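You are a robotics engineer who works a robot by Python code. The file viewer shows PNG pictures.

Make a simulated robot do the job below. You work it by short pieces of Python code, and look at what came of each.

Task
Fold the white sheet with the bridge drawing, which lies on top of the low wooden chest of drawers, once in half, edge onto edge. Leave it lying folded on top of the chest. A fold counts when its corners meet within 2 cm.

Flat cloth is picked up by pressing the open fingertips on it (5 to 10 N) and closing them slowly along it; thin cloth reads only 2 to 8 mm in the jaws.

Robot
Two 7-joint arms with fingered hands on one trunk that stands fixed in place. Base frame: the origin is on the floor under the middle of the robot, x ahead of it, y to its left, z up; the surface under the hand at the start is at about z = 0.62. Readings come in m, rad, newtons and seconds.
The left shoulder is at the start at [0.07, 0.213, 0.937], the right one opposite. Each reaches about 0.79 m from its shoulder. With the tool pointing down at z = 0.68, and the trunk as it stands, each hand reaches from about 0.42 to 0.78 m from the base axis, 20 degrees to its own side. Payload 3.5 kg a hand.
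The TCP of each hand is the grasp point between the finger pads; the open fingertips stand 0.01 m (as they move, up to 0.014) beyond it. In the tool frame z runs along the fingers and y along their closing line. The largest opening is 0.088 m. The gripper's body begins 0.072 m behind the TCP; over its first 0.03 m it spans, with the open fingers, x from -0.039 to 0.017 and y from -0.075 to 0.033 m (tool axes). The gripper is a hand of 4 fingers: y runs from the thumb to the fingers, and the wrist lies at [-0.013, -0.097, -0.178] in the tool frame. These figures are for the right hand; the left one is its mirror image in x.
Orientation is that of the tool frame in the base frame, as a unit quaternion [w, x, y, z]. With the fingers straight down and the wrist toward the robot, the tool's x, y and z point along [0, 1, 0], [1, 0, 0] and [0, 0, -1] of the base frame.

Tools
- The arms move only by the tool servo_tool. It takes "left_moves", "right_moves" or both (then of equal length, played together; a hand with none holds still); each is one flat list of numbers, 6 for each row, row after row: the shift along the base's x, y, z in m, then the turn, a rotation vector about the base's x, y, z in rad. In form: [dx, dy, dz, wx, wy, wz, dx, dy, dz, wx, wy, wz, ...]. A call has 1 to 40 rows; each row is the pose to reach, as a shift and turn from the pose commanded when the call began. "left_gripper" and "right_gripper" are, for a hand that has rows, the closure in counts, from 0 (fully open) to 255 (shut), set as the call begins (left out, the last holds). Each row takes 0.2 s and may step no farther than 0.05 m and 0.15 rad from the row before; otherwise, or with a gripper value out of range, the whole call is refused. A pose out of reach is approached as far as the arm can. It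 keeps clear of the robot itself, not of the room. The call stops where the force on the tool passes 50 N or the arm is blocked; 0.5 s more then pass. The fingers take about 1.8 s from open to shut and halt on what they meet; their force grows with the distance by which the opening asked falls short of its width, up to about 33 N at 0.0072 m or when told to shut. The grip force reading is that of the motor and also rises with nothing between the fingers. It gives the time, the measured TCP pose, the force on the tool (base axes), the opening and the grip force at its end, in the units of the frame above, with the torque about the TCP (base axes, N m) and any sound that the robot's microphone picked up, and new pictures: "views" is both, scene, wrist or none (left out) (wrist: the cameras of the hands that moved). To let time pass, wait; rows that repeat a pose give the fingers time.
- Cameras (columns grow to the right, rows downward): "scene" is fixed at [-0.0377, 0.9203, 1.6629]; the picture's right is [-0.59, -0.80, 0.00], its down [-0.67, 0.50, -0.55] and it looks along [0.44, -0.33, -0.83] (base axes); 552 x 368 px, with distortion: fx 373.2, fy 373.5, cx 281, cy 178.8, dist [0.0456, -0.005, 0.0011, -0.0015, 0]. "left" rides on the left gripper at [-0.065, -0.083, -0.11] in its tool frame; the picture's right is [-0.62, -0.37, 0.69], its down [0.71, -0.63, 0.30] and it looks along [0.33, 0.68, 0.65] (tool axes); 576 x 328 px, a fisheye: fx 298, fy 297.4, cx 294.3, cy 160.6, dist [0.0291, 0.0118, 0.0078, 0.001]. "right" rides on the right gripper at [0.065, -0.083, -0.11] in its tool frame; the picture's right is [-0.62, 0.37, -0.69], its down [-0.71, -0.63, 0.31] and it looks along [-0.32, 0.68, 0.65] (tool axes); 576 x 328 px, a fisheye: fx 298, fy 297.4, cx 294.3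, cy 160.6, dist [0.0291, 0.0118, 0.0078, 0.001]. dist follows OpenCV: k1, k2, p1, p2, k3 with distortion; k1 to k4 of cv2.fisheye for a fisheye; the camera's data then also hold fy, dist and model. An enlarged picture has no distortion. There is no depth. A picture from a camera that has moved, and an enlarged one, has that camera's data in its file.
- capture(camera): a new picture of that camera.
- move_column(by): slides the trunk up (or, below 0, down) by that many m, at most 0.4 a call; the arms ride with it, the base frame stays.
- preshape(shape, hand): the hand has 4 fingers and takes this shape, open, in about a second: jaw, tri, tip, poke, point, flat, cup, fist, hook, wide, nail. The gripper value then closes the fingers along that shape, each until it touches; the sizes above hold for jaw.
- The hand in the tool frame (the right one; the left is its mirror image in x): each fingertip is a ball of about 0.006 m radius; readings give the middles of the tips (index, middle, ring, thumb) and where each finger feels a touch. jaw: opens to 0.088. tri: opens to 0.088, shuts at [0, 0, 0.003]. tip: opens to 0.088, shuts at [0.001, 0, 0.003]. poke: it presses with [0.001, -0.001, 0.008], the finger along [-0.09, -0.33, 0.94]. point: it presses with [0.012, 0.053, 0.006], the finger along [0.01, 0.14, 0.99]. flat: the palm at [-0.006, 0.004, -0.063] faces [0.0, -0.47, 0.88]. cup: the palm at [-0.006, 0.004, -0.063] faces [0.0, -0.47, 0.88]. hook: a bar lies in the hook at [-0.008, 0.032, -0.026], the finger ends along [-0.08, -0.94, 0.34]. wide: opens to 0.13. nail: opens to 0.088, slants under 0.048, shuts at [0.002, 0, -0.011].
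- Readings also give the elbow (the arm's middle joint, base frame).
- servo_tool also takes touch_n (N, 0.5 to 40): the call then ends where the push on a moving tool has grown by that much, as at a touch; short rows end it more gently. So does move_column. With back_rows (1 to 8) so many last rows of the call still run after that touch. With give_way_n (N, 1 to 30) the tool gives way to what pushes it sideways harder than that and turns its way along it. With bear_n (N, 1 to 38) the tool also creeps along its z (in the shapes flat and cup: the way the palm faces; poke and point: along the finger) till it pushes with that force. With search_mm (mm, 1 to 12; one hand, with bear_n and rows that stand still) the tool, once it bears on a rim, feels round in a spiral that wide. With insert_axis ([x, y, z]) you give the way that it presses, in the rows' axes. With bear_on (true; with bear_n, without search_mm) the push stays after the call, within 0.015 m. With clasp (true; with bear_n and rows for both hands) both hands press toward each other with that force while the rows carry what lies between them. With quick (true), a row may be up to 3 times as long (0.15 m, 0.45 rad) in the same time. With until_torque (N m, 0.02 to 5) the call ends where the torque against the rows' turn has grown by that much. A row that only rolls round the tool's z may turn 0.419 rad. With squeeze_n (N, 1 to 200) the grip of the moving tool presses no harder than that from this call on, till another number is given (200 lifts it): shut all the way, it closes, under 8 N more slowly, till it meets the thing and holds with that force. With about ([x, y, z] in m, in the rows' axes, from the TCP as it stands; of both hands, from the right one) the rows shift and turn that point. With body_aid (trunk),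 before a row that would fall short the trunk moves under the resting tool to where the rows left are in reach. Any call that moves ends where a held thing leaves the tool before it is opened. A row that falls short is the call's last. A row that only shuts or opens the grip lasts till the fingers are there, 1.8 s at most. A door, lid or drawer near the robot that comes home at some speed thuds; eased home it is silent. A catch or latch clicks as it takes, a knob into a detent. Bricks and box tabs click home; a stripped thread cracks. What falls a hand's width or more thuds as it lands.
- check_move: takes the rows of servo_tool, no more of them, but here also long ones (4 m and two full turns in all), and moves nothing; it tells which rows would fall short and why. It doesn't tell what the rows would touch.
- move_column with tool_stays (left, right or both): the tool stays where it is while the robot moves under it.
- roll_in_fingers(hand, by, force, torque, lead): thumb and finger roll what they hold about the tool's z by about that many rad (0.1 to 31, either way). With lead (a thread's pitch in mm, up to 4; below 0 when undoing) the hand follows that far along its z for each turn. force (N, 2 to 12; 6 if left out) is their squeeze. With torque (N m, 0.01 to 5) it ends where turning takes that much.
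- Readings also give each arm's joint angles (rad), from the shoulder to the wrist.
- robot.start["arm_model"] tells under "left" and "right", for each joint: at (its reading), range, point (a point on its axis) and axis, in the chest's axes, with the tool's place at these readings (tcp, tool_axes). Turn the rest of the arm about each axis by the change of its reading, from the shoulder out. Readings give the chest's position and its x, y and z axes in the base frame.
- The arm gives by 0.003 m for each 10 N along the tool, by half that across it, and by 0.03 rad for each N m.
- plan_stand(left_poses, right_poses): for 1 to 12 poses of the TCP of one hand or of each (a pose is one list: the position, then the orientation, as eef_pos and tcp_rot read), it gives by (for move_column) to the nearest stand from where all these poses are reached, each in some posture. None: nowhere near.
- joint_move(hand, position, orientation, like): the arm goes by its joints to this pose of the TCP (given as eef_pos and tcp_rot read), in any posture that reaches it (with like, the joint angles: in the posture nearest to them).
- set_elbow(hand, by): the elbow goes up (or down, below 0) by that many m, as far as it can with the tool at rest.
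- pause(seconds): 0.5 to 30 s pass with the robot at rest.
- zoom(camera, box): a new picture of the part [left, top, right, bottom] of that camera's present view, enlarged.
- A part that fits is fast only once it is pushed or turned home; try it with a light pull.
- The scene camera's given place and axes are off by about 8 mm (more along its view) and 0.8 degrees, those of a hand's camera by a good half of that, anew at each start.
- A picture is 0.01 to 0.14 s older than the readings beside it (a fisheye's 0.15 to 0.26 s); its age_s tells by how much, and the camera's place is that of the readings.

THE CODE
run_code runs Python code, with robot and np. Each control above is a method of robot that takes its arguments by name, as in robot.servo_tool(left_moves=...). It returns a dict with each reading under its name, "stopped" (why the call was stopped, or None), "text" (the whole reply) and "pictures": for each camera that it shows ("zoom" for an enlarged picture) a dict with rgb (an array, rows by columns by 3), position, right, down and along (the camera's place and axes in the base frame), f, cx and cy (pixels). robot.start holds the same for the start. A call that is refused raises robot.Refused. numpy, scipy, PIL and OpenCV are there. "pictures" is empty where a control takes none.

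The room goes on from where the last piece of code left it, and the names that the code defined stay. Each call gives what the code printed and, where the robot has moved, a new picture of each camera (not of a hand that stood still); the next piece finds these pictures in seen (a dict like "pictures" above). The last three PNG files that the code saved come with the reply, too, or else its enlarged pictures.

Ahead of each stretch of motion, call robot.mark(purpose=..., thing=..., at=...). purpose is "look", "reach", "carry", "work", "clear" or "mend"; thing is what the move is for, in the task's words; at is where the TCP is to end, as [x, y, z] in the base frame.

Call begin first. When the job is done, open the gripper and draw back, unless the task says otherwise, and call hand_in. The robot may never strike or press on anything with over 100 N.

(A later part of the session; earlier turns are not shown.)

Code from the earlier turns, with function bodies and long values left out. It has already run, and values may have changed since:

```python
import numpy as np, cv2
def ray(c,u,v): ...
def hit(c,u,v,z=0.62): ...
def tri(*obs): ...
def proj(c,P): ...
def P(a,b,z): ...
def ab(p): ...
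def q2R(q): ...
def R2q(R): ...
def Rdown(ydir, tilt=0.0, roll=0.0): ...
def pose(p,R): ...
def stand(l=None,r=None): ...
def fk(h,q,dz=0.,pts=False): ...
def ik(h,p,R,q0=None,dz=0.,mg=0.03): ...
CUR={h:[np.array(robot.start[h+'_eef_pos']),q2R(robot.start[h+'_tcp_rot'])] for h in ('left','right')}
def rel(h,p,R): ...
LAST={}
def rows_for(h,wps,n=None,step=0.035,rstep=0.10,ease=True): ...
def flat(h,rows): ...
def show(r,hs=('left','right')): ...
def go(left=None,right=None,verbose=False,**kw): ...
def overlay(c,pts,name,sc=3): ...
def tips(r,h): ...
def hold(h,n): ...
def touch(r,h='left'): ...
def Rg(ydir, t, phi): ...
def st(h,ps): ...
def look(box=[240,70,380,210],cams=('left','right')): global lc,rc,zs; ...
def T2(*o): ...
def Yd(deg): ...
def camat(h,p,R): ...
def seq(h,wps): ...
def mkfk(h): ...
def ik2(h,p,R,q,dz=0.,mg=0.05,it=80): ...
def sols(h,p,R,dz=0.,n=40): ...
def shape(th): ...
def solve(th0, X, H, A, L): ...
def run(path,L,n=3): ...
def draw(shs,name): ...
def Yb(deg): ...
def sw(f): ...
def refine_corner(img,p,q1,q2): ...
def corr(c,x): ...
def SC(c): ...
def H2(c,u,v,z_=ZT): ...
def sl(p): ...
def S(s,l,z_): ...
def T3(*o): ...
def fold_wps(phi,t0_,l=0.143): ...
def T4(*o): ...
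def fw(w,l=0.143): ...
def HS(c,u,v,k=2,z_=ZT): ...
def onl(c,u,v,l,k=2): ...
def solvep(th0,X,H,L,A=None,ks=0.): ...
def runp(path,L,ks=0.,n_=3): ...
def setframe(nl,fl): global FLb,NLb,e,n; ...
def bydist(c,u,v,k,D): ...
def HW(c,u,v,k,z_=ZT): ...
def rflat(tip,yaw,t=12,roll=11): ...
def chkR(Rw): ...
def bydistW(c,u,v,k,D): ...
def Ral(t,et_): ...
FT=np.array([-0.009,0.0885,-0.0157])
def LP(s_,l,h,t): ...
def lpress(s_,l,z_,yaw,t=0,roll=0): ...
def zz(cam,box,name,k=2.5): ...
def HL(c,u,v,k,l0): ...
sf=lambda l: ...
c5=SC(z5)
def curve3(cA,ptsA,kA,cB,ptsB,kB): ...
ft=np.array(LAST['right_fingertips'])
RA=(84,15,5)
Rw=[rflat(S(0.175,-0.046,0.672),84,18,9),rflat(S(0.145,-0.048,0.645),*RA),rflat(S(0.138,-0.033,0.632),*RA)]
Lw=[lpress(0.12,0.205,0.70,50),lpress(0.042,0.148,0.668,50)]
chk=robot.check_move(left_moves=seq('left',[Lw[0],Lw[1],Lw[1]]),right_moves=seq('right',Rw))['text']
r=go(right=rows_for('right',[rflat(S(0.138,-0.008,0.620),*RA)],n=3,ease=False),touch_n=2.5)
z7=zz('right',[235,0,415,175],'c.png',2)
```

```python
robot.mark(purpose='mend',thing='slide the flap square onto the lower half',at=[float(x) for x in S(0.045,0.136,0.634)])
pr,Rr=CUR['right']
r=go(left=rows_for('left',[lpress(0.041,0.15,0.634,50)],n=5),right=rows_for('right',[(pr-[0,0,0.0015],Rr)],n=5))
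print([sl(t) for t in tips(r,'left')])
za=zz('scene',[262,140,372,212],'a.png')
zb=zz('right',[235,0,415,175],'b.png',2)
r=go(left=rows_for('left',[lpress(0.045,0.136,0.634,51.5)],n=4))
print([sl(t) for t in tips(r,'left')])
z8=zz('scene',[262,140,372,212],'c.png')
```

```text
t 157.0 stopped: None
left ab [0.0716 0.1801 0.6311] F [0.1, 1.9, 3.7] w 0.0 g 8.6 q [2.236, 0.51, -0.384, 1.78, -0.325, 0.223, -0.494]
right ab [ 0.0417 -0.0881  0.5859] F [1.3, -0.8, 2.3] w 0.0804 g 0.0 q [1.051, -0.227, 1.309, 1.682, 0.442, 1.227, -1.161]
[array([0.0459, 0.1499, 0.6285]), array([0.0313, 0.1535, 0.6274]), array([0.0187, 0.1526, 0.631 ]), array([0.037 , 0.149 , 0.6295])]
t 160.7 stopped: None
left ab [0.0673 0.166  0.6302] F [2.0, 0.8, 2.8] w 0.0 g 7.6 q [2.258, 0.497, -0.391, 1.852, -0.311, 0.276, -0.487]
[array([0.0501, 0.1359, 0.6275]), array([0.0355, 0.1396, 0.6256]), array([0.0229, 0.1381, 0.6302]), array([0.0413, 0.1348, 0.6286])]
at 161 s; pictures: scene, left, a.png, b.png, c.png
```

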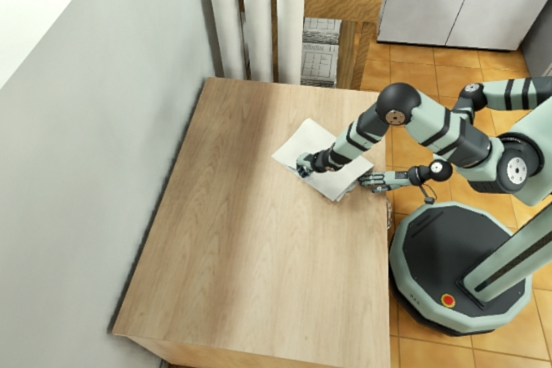

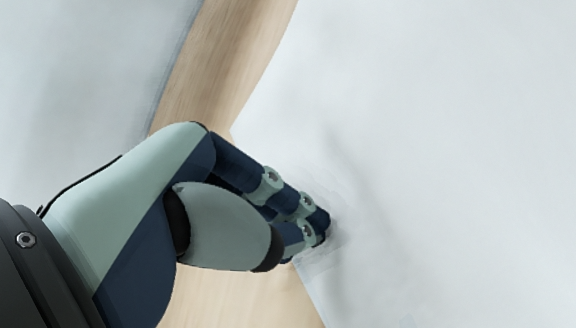

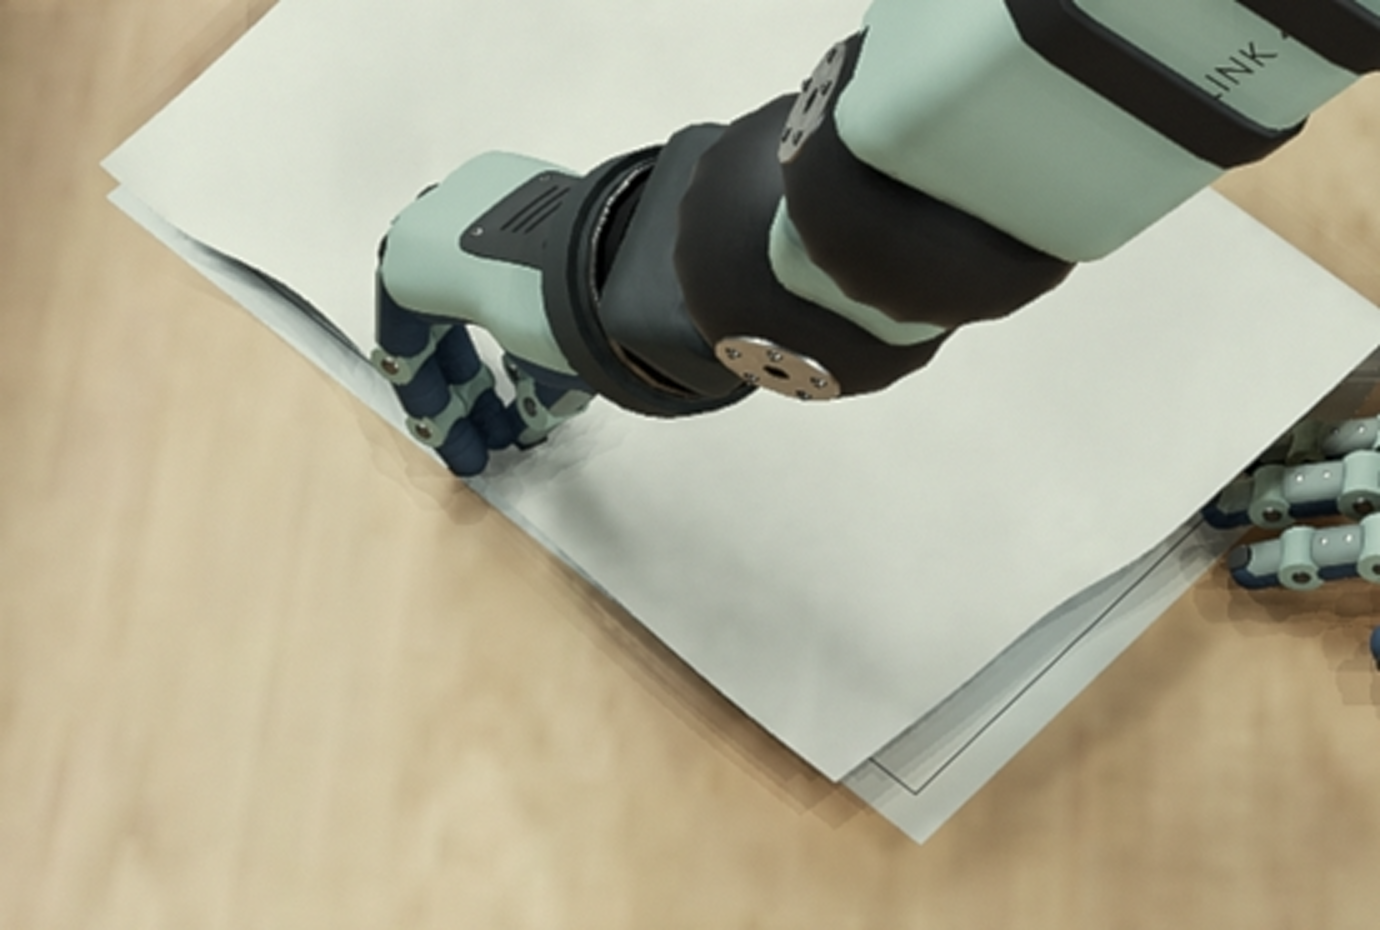

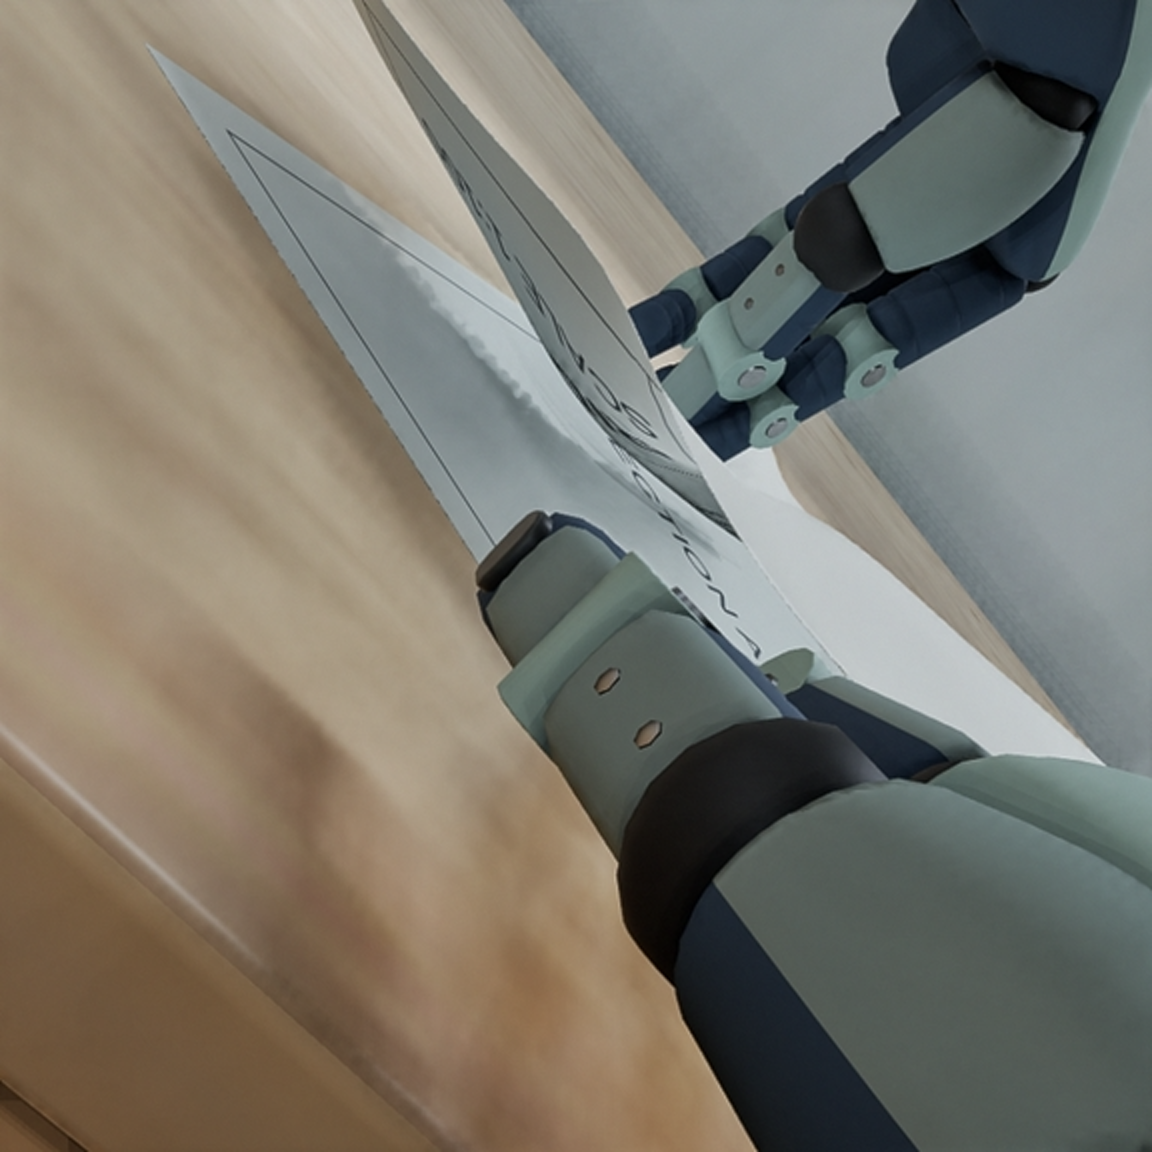

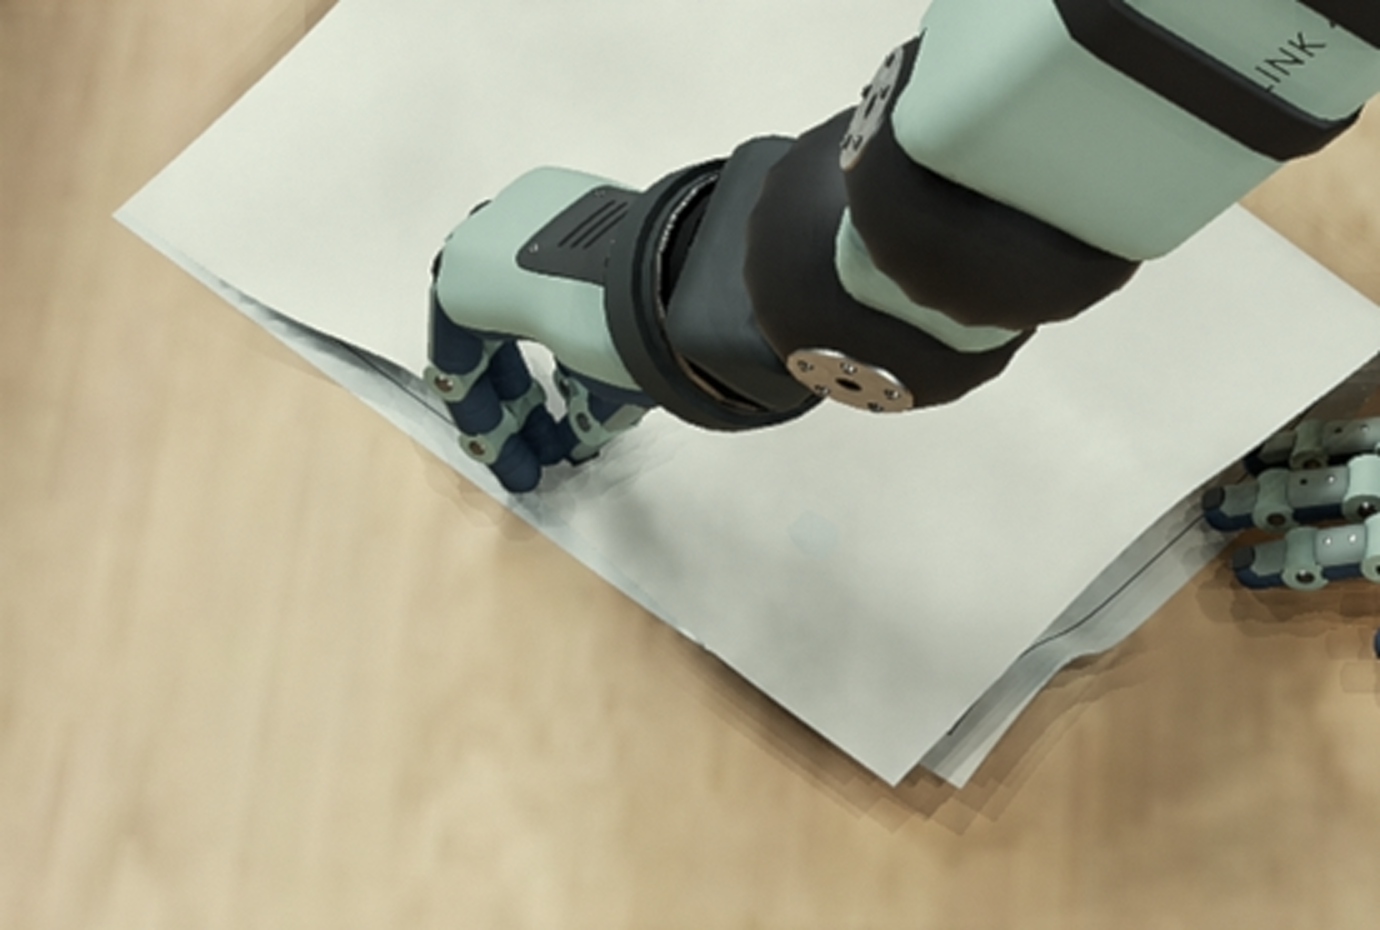

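```python
r=go(left=rows_for('left',[lpress(0.045,0.136,0.6395,51.5)],n=3,ease=False))
print([sl(t) for t in tips(r,'left')])
z8=zz('scene',[262,140,372,212],'a.png')
zb=zz('right',[235,0,415,175],'b.png',2)
```

```text
t 164.2 stopped: None
left ab [0.0669 0.1654 0.6335] F [0.9, 0.9, 0.8] w 0.0 g 7.7 q [2.271, 0.494, -0.396, 1.855, -0.307, 0.265, -0.483]
[array([0.0502, 0.1351, 0.6309]), array([0.0355, 0.1389, 0.6289]), array([0.023 , 0.1373, 0.6334]), array([0.0413, 0.1341, 0.6319])]
at 166 s; pictures: scene, left, a.png, b.png
```

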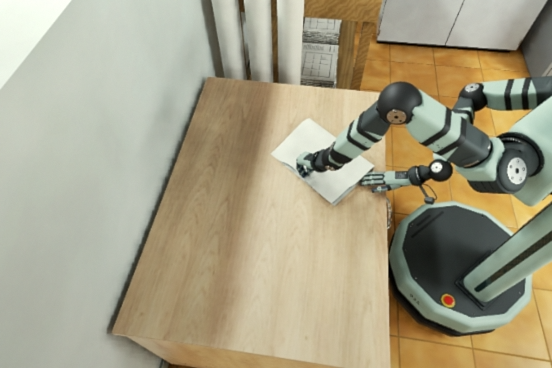

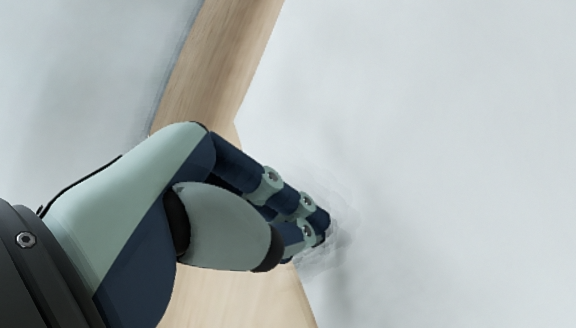

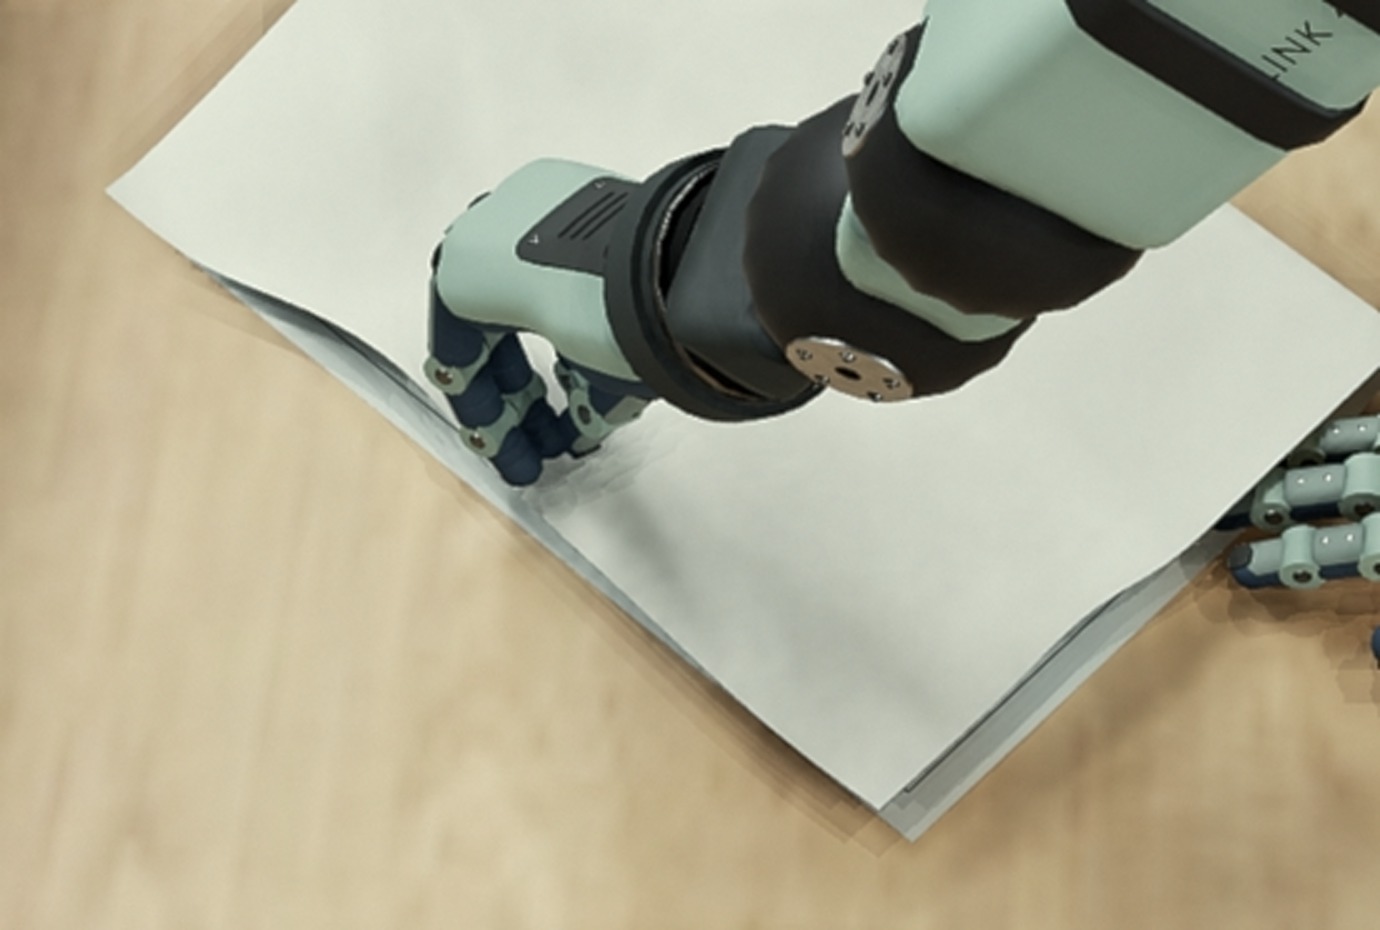

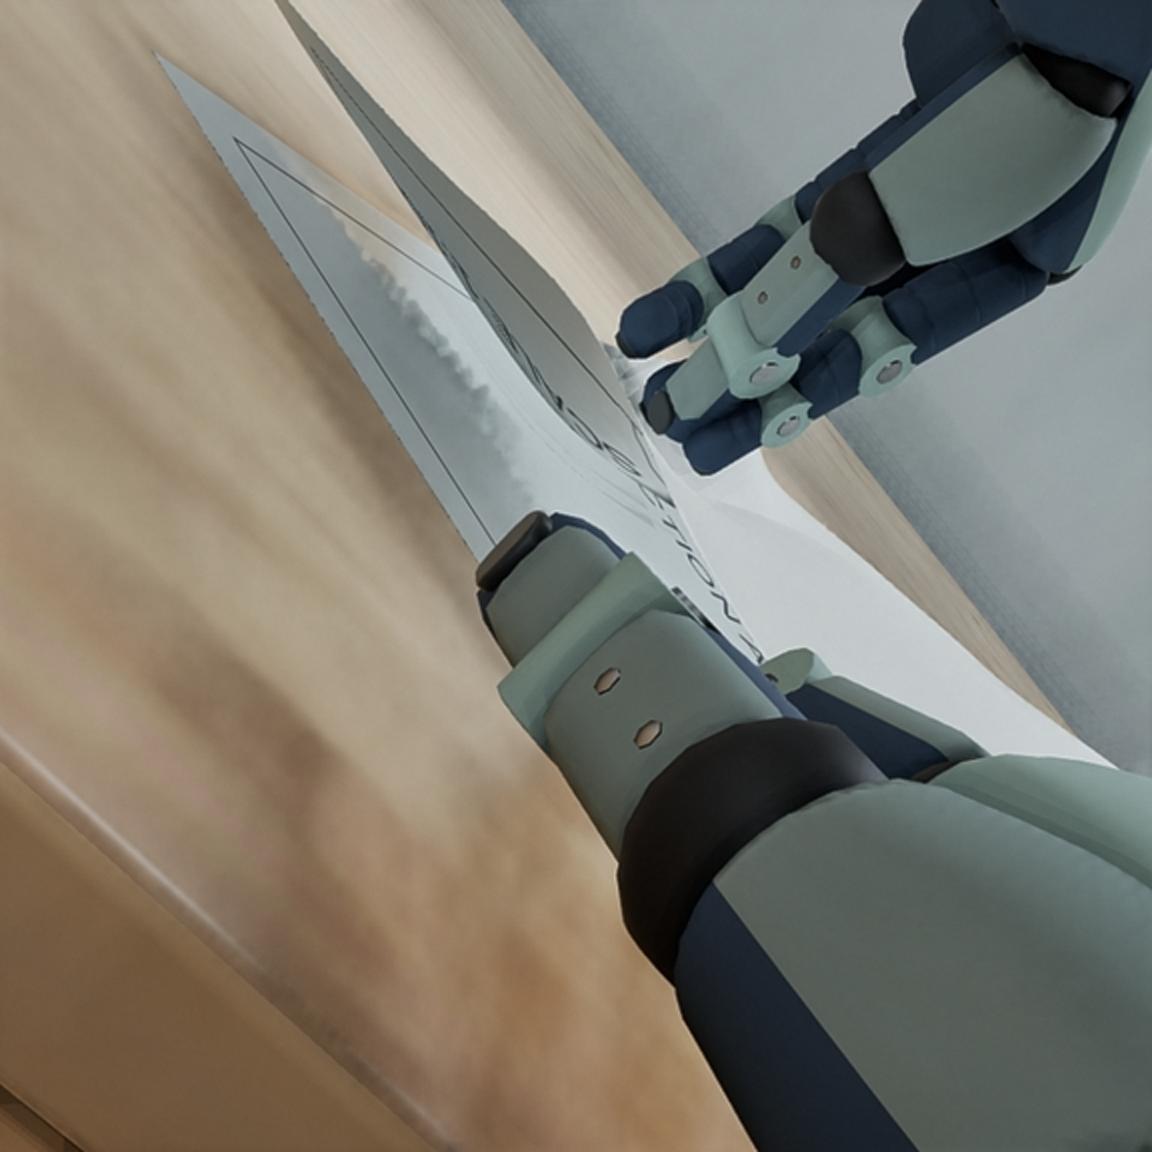

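```python
c8=SC(z8)
A,ea=T4((c8,911,841,2.5),(zb,155,51,2));print('lower',A,ea)
for q in [(233,-65),(245,-48),(255,-35),(262,-25)]:
    B,eb=T4((c8,877,810,2.5),(zb,*q,2));print(q,B,eb,B-A)
print('far',HS(c8,105,191,2.5,0.622))
```

```text
lower [ 0.0043 -0.0087  0.6193] [0.0015, 0.0015]
(233, -65) [-0.0029 -0.0013  0.6351] [0.001, 0.001] [-0.0072  0.0075  0.0158]
(245, -48) [-0.0017 -0.0003  0.6344] [0.002, 0.002] [-0.0059  0.0084  0.015 ]
(255, -35) [-0.0006  0.0004  0.6338] [0.0028, 0.0028] [-0.0049  0.0091  0.0145]
(262, -25) [0.0001 0.0009 0.6334] [0.0034, 0.0034] [-0.0041  0.0096  0.0141]
far [0.0214 0.2832 0.622 ]
at 166 s; pictures: none, as the robot has not moved
```

```python
r=go(left=rows_for('left',[lpress(0.0495,0.128,0.640,52.5)],n=3))
print([sl(t) for t in tips(r,'left')])
za=zz('scene',[262,140,372,212],'a.png')
r=go(left=rows_for('left',[lpress(0.0495,0.128,0.662,52.5),lpress(0.055,0.11,0.682,50)],n=6))
z8=zz('scene',[262,140,372,212],'b.png')
zb=zz('right',[235,0,415,175],'c.png',2)
```

```text
t 168.8 stopped: None
left ab [0.0664 0.1554 0.6403] F [0.1, 0.4, -0.2] w 0.0 g 8.6 q [2.309, 0.476, -0.405, 1.915, -0.29, 0.29, -0.466]
[array([0.0553, 0.1266, 0.6377]), array([0.0402, 0.1322, 0.6358]), array([0.0275, 0.13  , 0.6399]), array([0.0474, 0.1247, 0.6383])]
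t 171.8 stopped: None
left ab [0.0604 0.136  0.683 ] F [0.1, 0.5, 0.3] w 0.0 g 7.9 q [2.48, 0.433, -0.485, 2.035, -0.312, 0.236, -0.518]
at 173 s; pictures: scene, left, a.png, b.png, c.png
```

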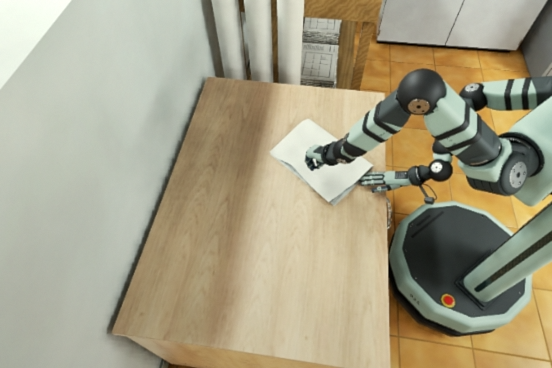

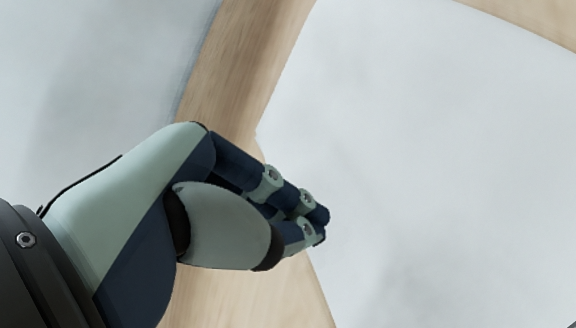

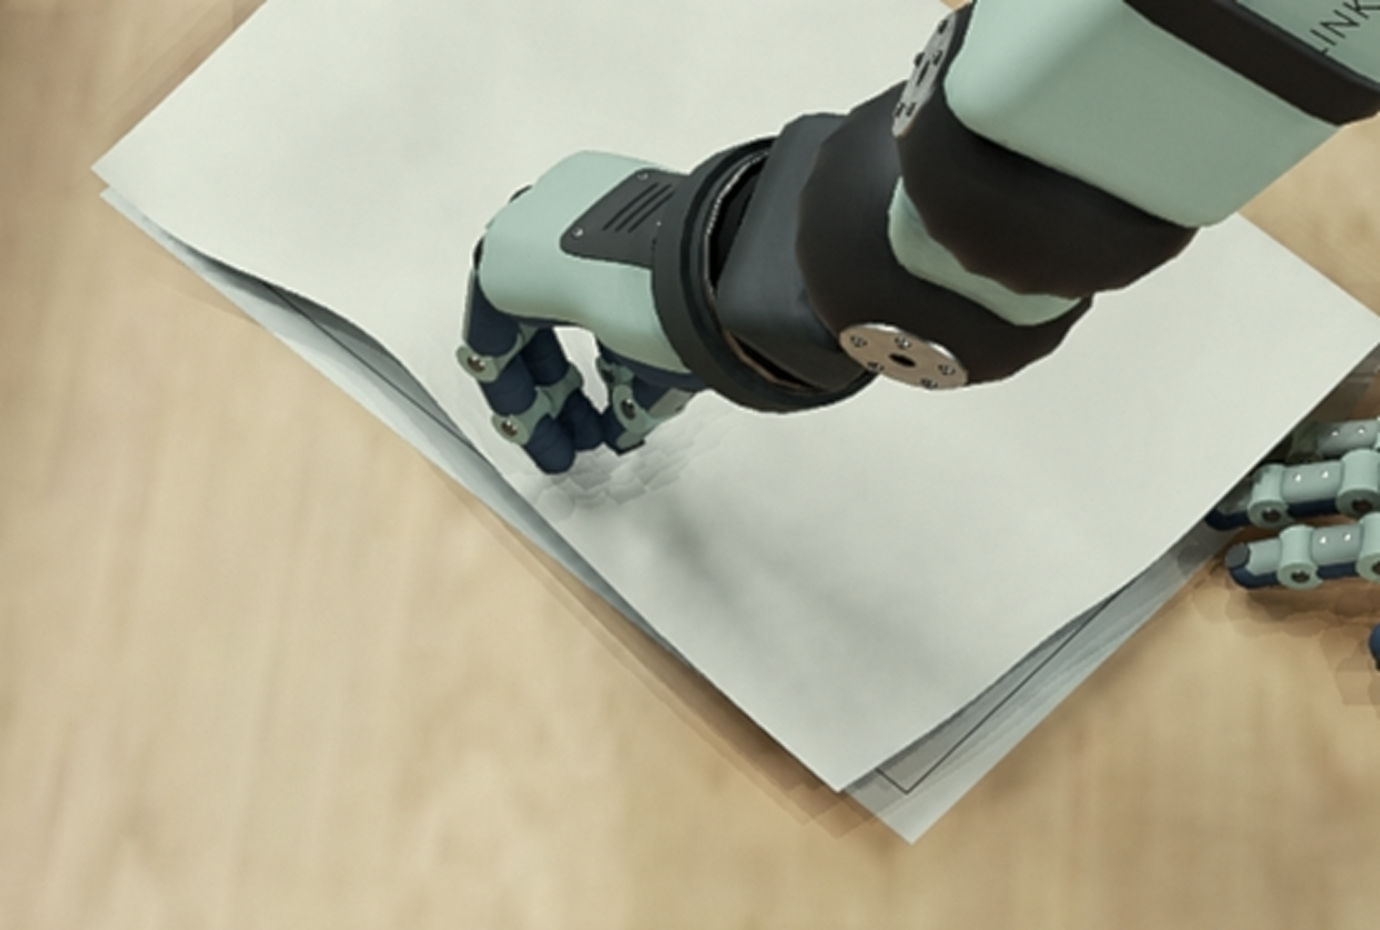

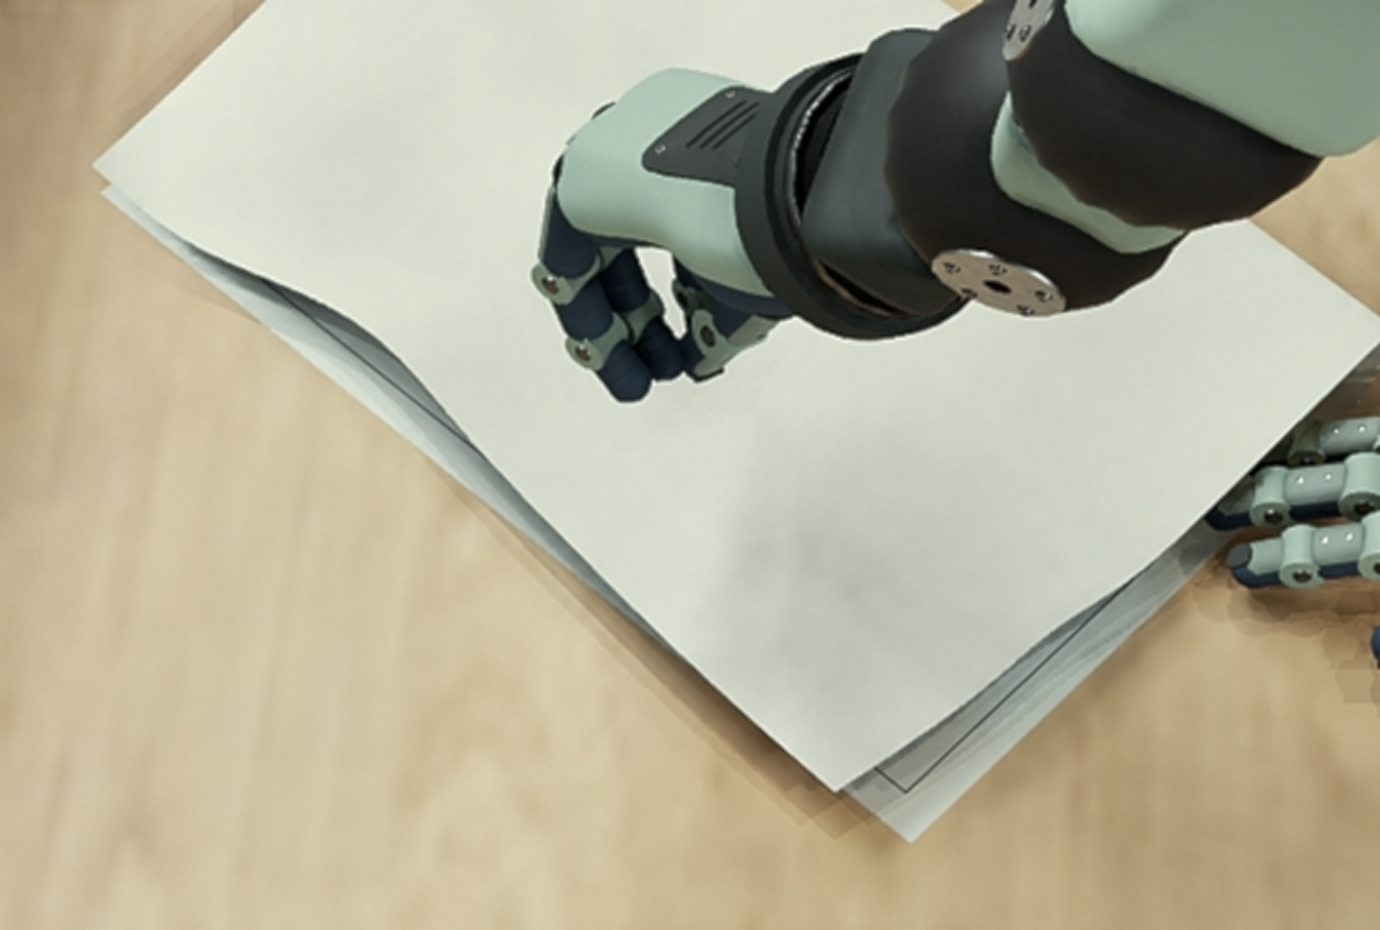

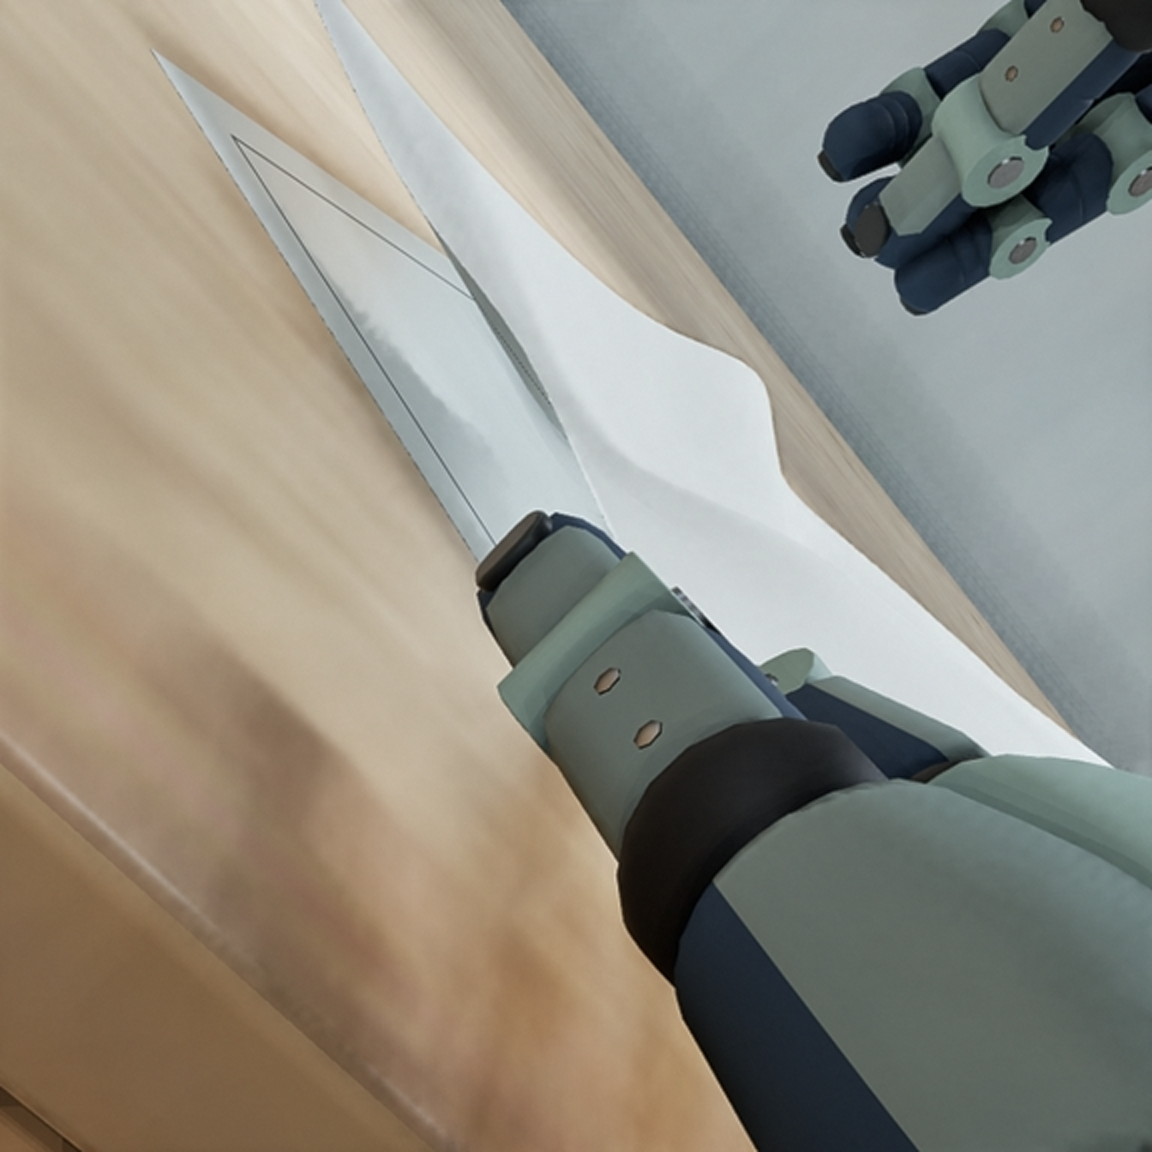

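```python
c8=SC(z8)
A,ea=T4((c8,910,842,2.5),(zb,152,48,2));print('lower',A,ea)
for q in [(282,-65),(290,-50),(298,-35)]:
    B,eb=T4((c8,835,792,2.5),(zb,*q,2));print(q,B,eb,B-A)
print('far',HS(c8,101,195,2.5,0.62),HS(c8,93,164,2.5,0.622))
for yw in (-42,-34,-25):
    Lw=[lpress(0.053,0.06,0.685,10),lpress(0.051,0.012,0.665,yw),lpress(0.06,-0.003,0.63,yw)]
    print(yw,robot.check_move(left_moves=seq('left',Lw))['text'].split('\nleft finger')[0][:400])
```

```text
lower [ 0.0038 -0.0087  0.6194] [0.0014, 0.0014]
(282, -65) [-0.0064  0.0097  0.638 ] [0.0019, 0.0019] [-0.0103  0.0185  0.0186]
(290, -50) [-0.0053  0.0105  0.6372] [0.0026, 0.0026] [-0.0091  0.0192  0.0178]
(298, -35) [-0.0042  0.0112  0.6364] [0.0034, 0.0034] [-0.008  0.02   0.017]
far [0.0207 0.2842 0.62  ] [0.0263 0.2921 0.622 ]
-42 every row is in reach
-34 every row is in reach
-25 every row is in reach
at 176 s; pictures: scene
```

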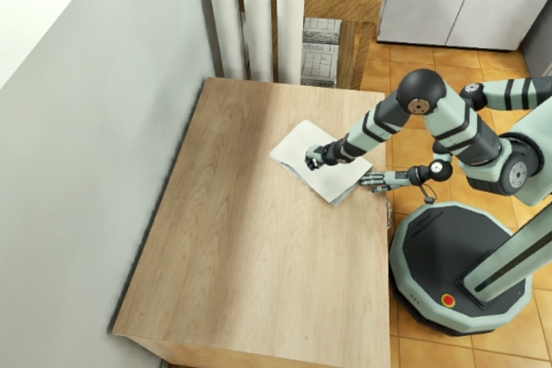

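```python
yw=-42
robot.mark(purpose='mend',thing="press the flap's raised near side down onto the lower half",at=[float(x) for x in S(0.058,0.002,0.631)])
r=go(left=rows_for('left',[lpress(0.052,0.06,0.682,5),lpress(0.049,0.017,0.662,yw)],rstep=0.125),left_gripper=93)
print([sl(t) for t in tips(r,'left')])
look(box=[262,140,372,212])
zb=zz('right',[235,0,415,175],'c.png',2)
```

```text
t 180.2 stopped: None
left ab [0.0059 0.0627 0.6624] F [-0.9, -0.7, 0.4] w 0.0542 g 0.0 q [2.271, 0.581, -0.656, 1.684, -0.934, -0.752, -1.81]
[array([0.0849, 0.0077, 0.6596]), array([0.086 , 0.0224, 0.6596]), array([0.0877, 0.0358, 0.6624]), array([0.0171, 0.0229, 0.6604])]
at 180 s; pictures: scene, left, a.png, b.png, c.png
```

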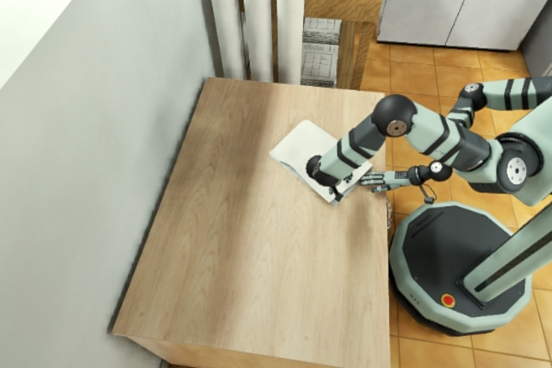

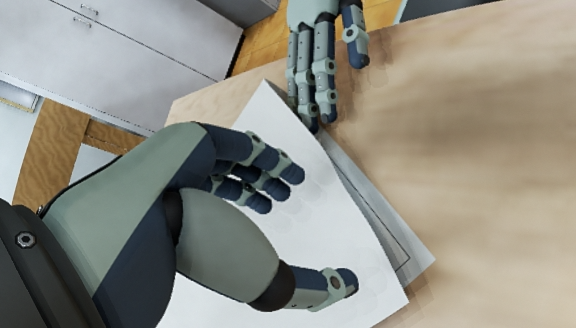

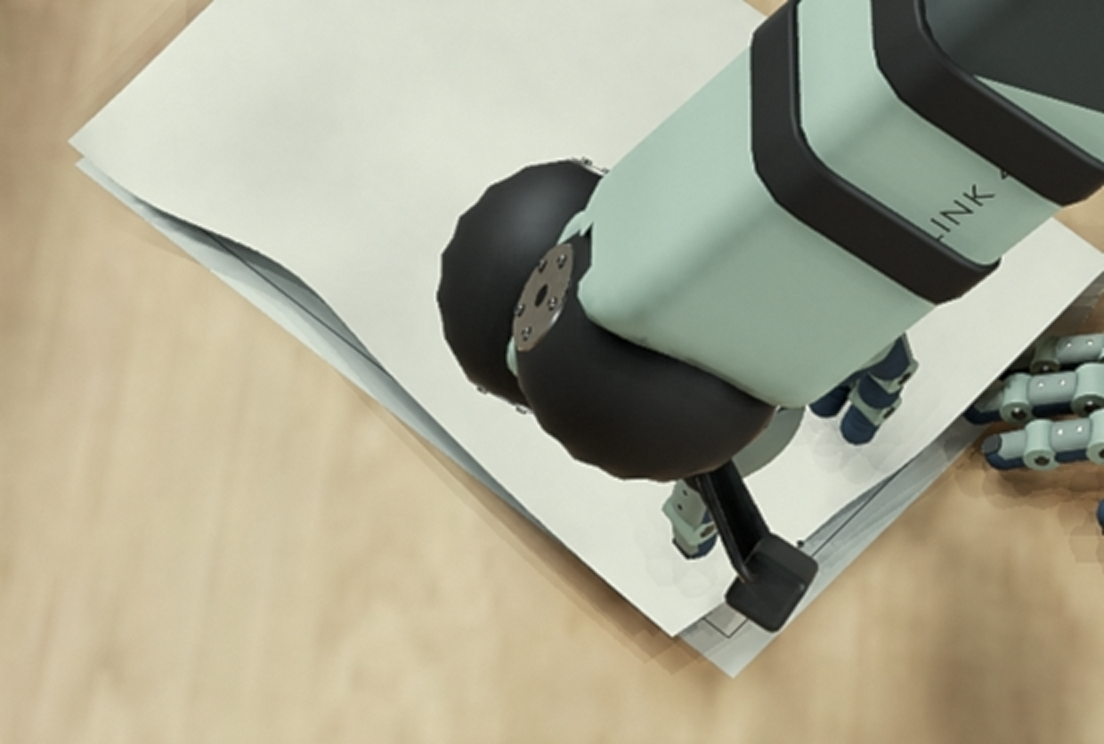

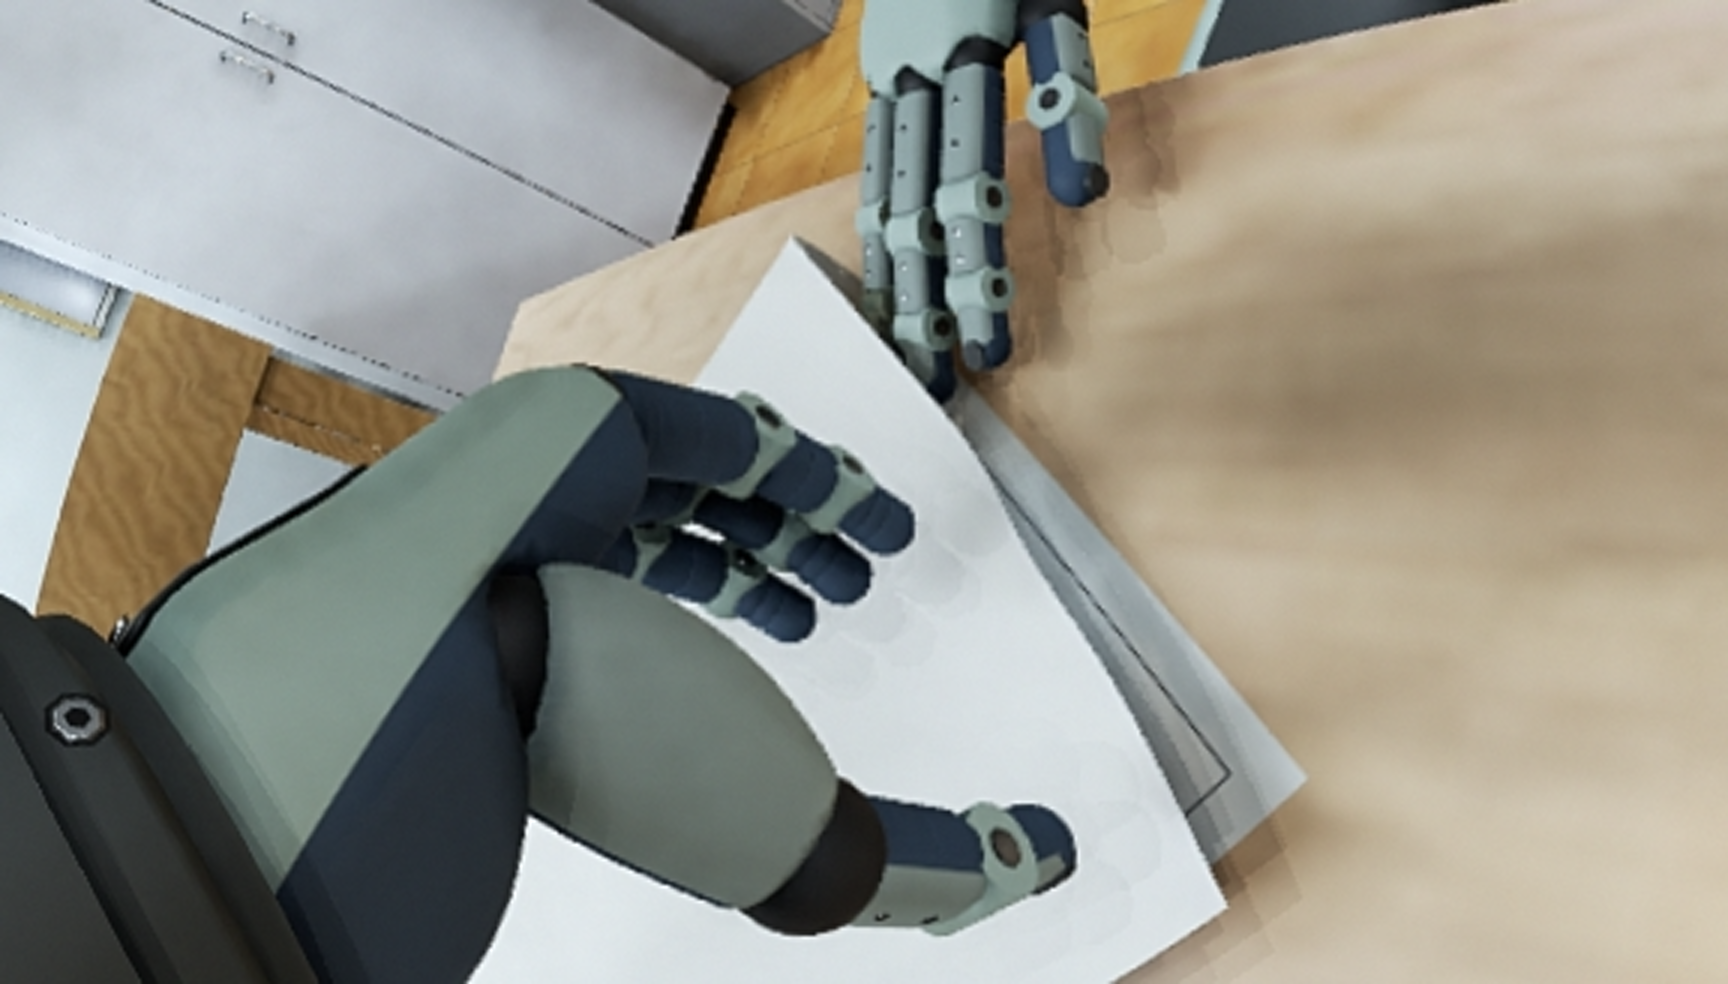

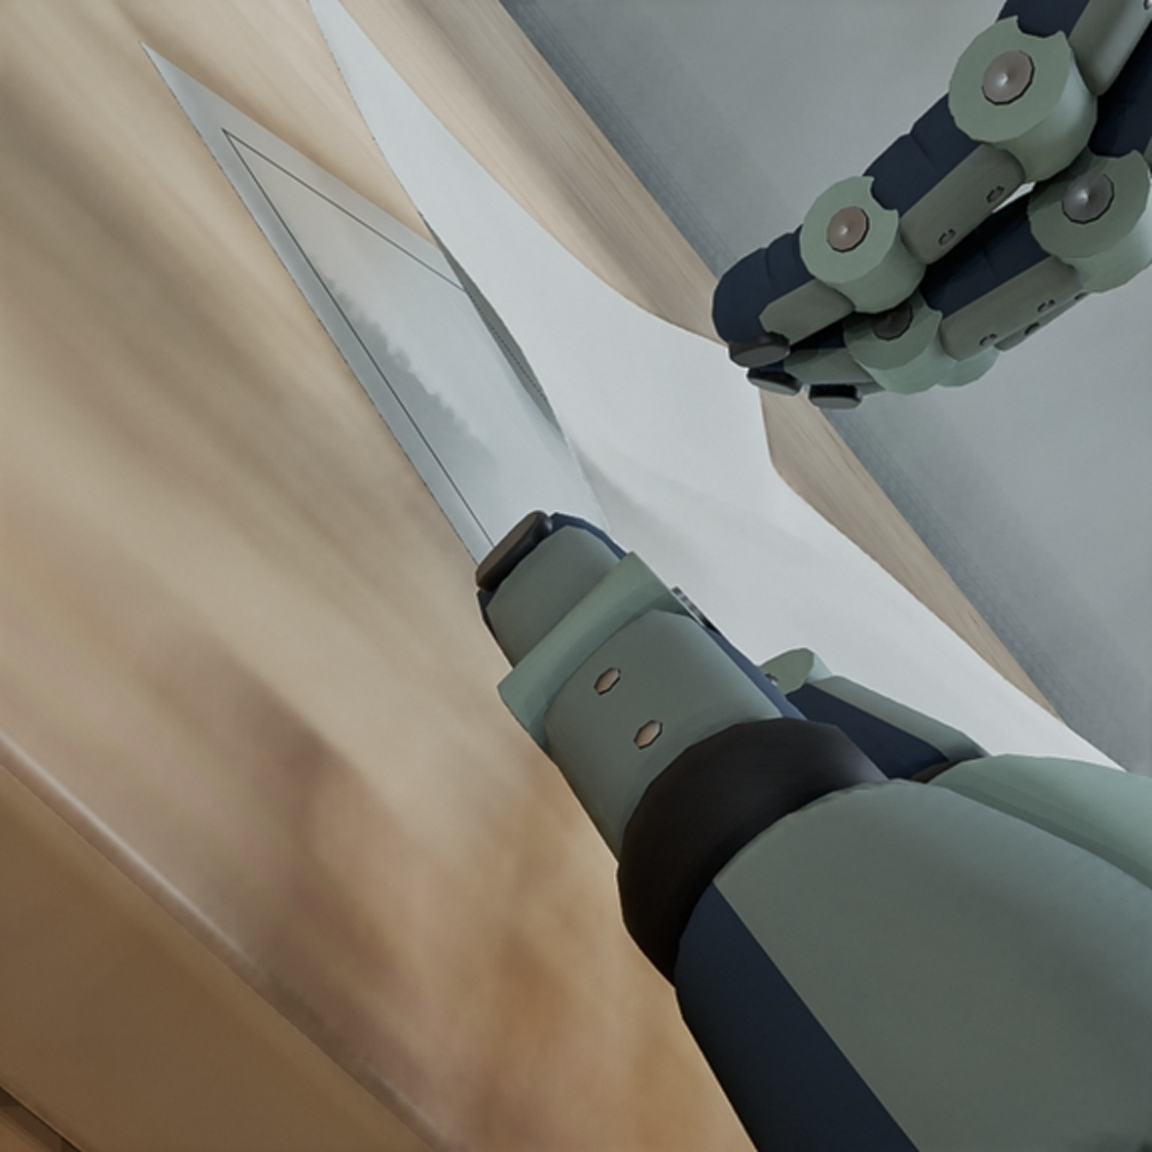

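```python
r=go(left=rows_for('left',[lpress(0.049,0.017,0.645,-42),lpress(0.059,0.003,0.637,-37.5)],n=6,ease=False))
r=go(left=rows_for('left',[lpress(0.060,0.002,0.626,-37)],n=3,ease=False),touch_n=3)
r=go(left=hold('left',2),bear_n=6)
print([sl(t) for t in tips(r,'left')])
look(box=[255,110,390,212])
zb=zz('right',[235,0,415,175],'c.png',2)
```

```text
t 182.0 stopped: None
left ab [0.0035 0.045  0.6374] F [0.3, -0.2, 0.0] w 0.0542 g 0.2 q [2.227, 0.581, -0.658, 1.768, -0.908, -0.621, -1.845]
t 183.5 stopped: stopped in row 3 (left hand): the force on the tool changed by as much as was asked; the commanded pose now lies on the row's line, as far along as the tool got
left ab [0.0043 0.0452 0.6307] F [1.1, 0.5, 0.4] w 0.0553 g 0.0 q [2.204, 0.59, -0.642, 1.759, -0.906, -0.611, -1.848]
t 184.6 stopped: None
left ab [0.0048 0.0459 0.6304] F [-1.0, 0.1, 7.4] w 0.055 g 0.1 q [2.201, 0.588, -0.641, 1.758, -0.902, -0.607, -1.843]
[array([ 0.0941, -0.0038,  0.6274]), array([0.0928, 0.0108, 0.6273]), array([0.0945, 0.0244, 0.6302]), array([0.0245, 0.007 , 0.6287])]
at 187 s; pictures: scene, left, a.png, b.png, c.png
```

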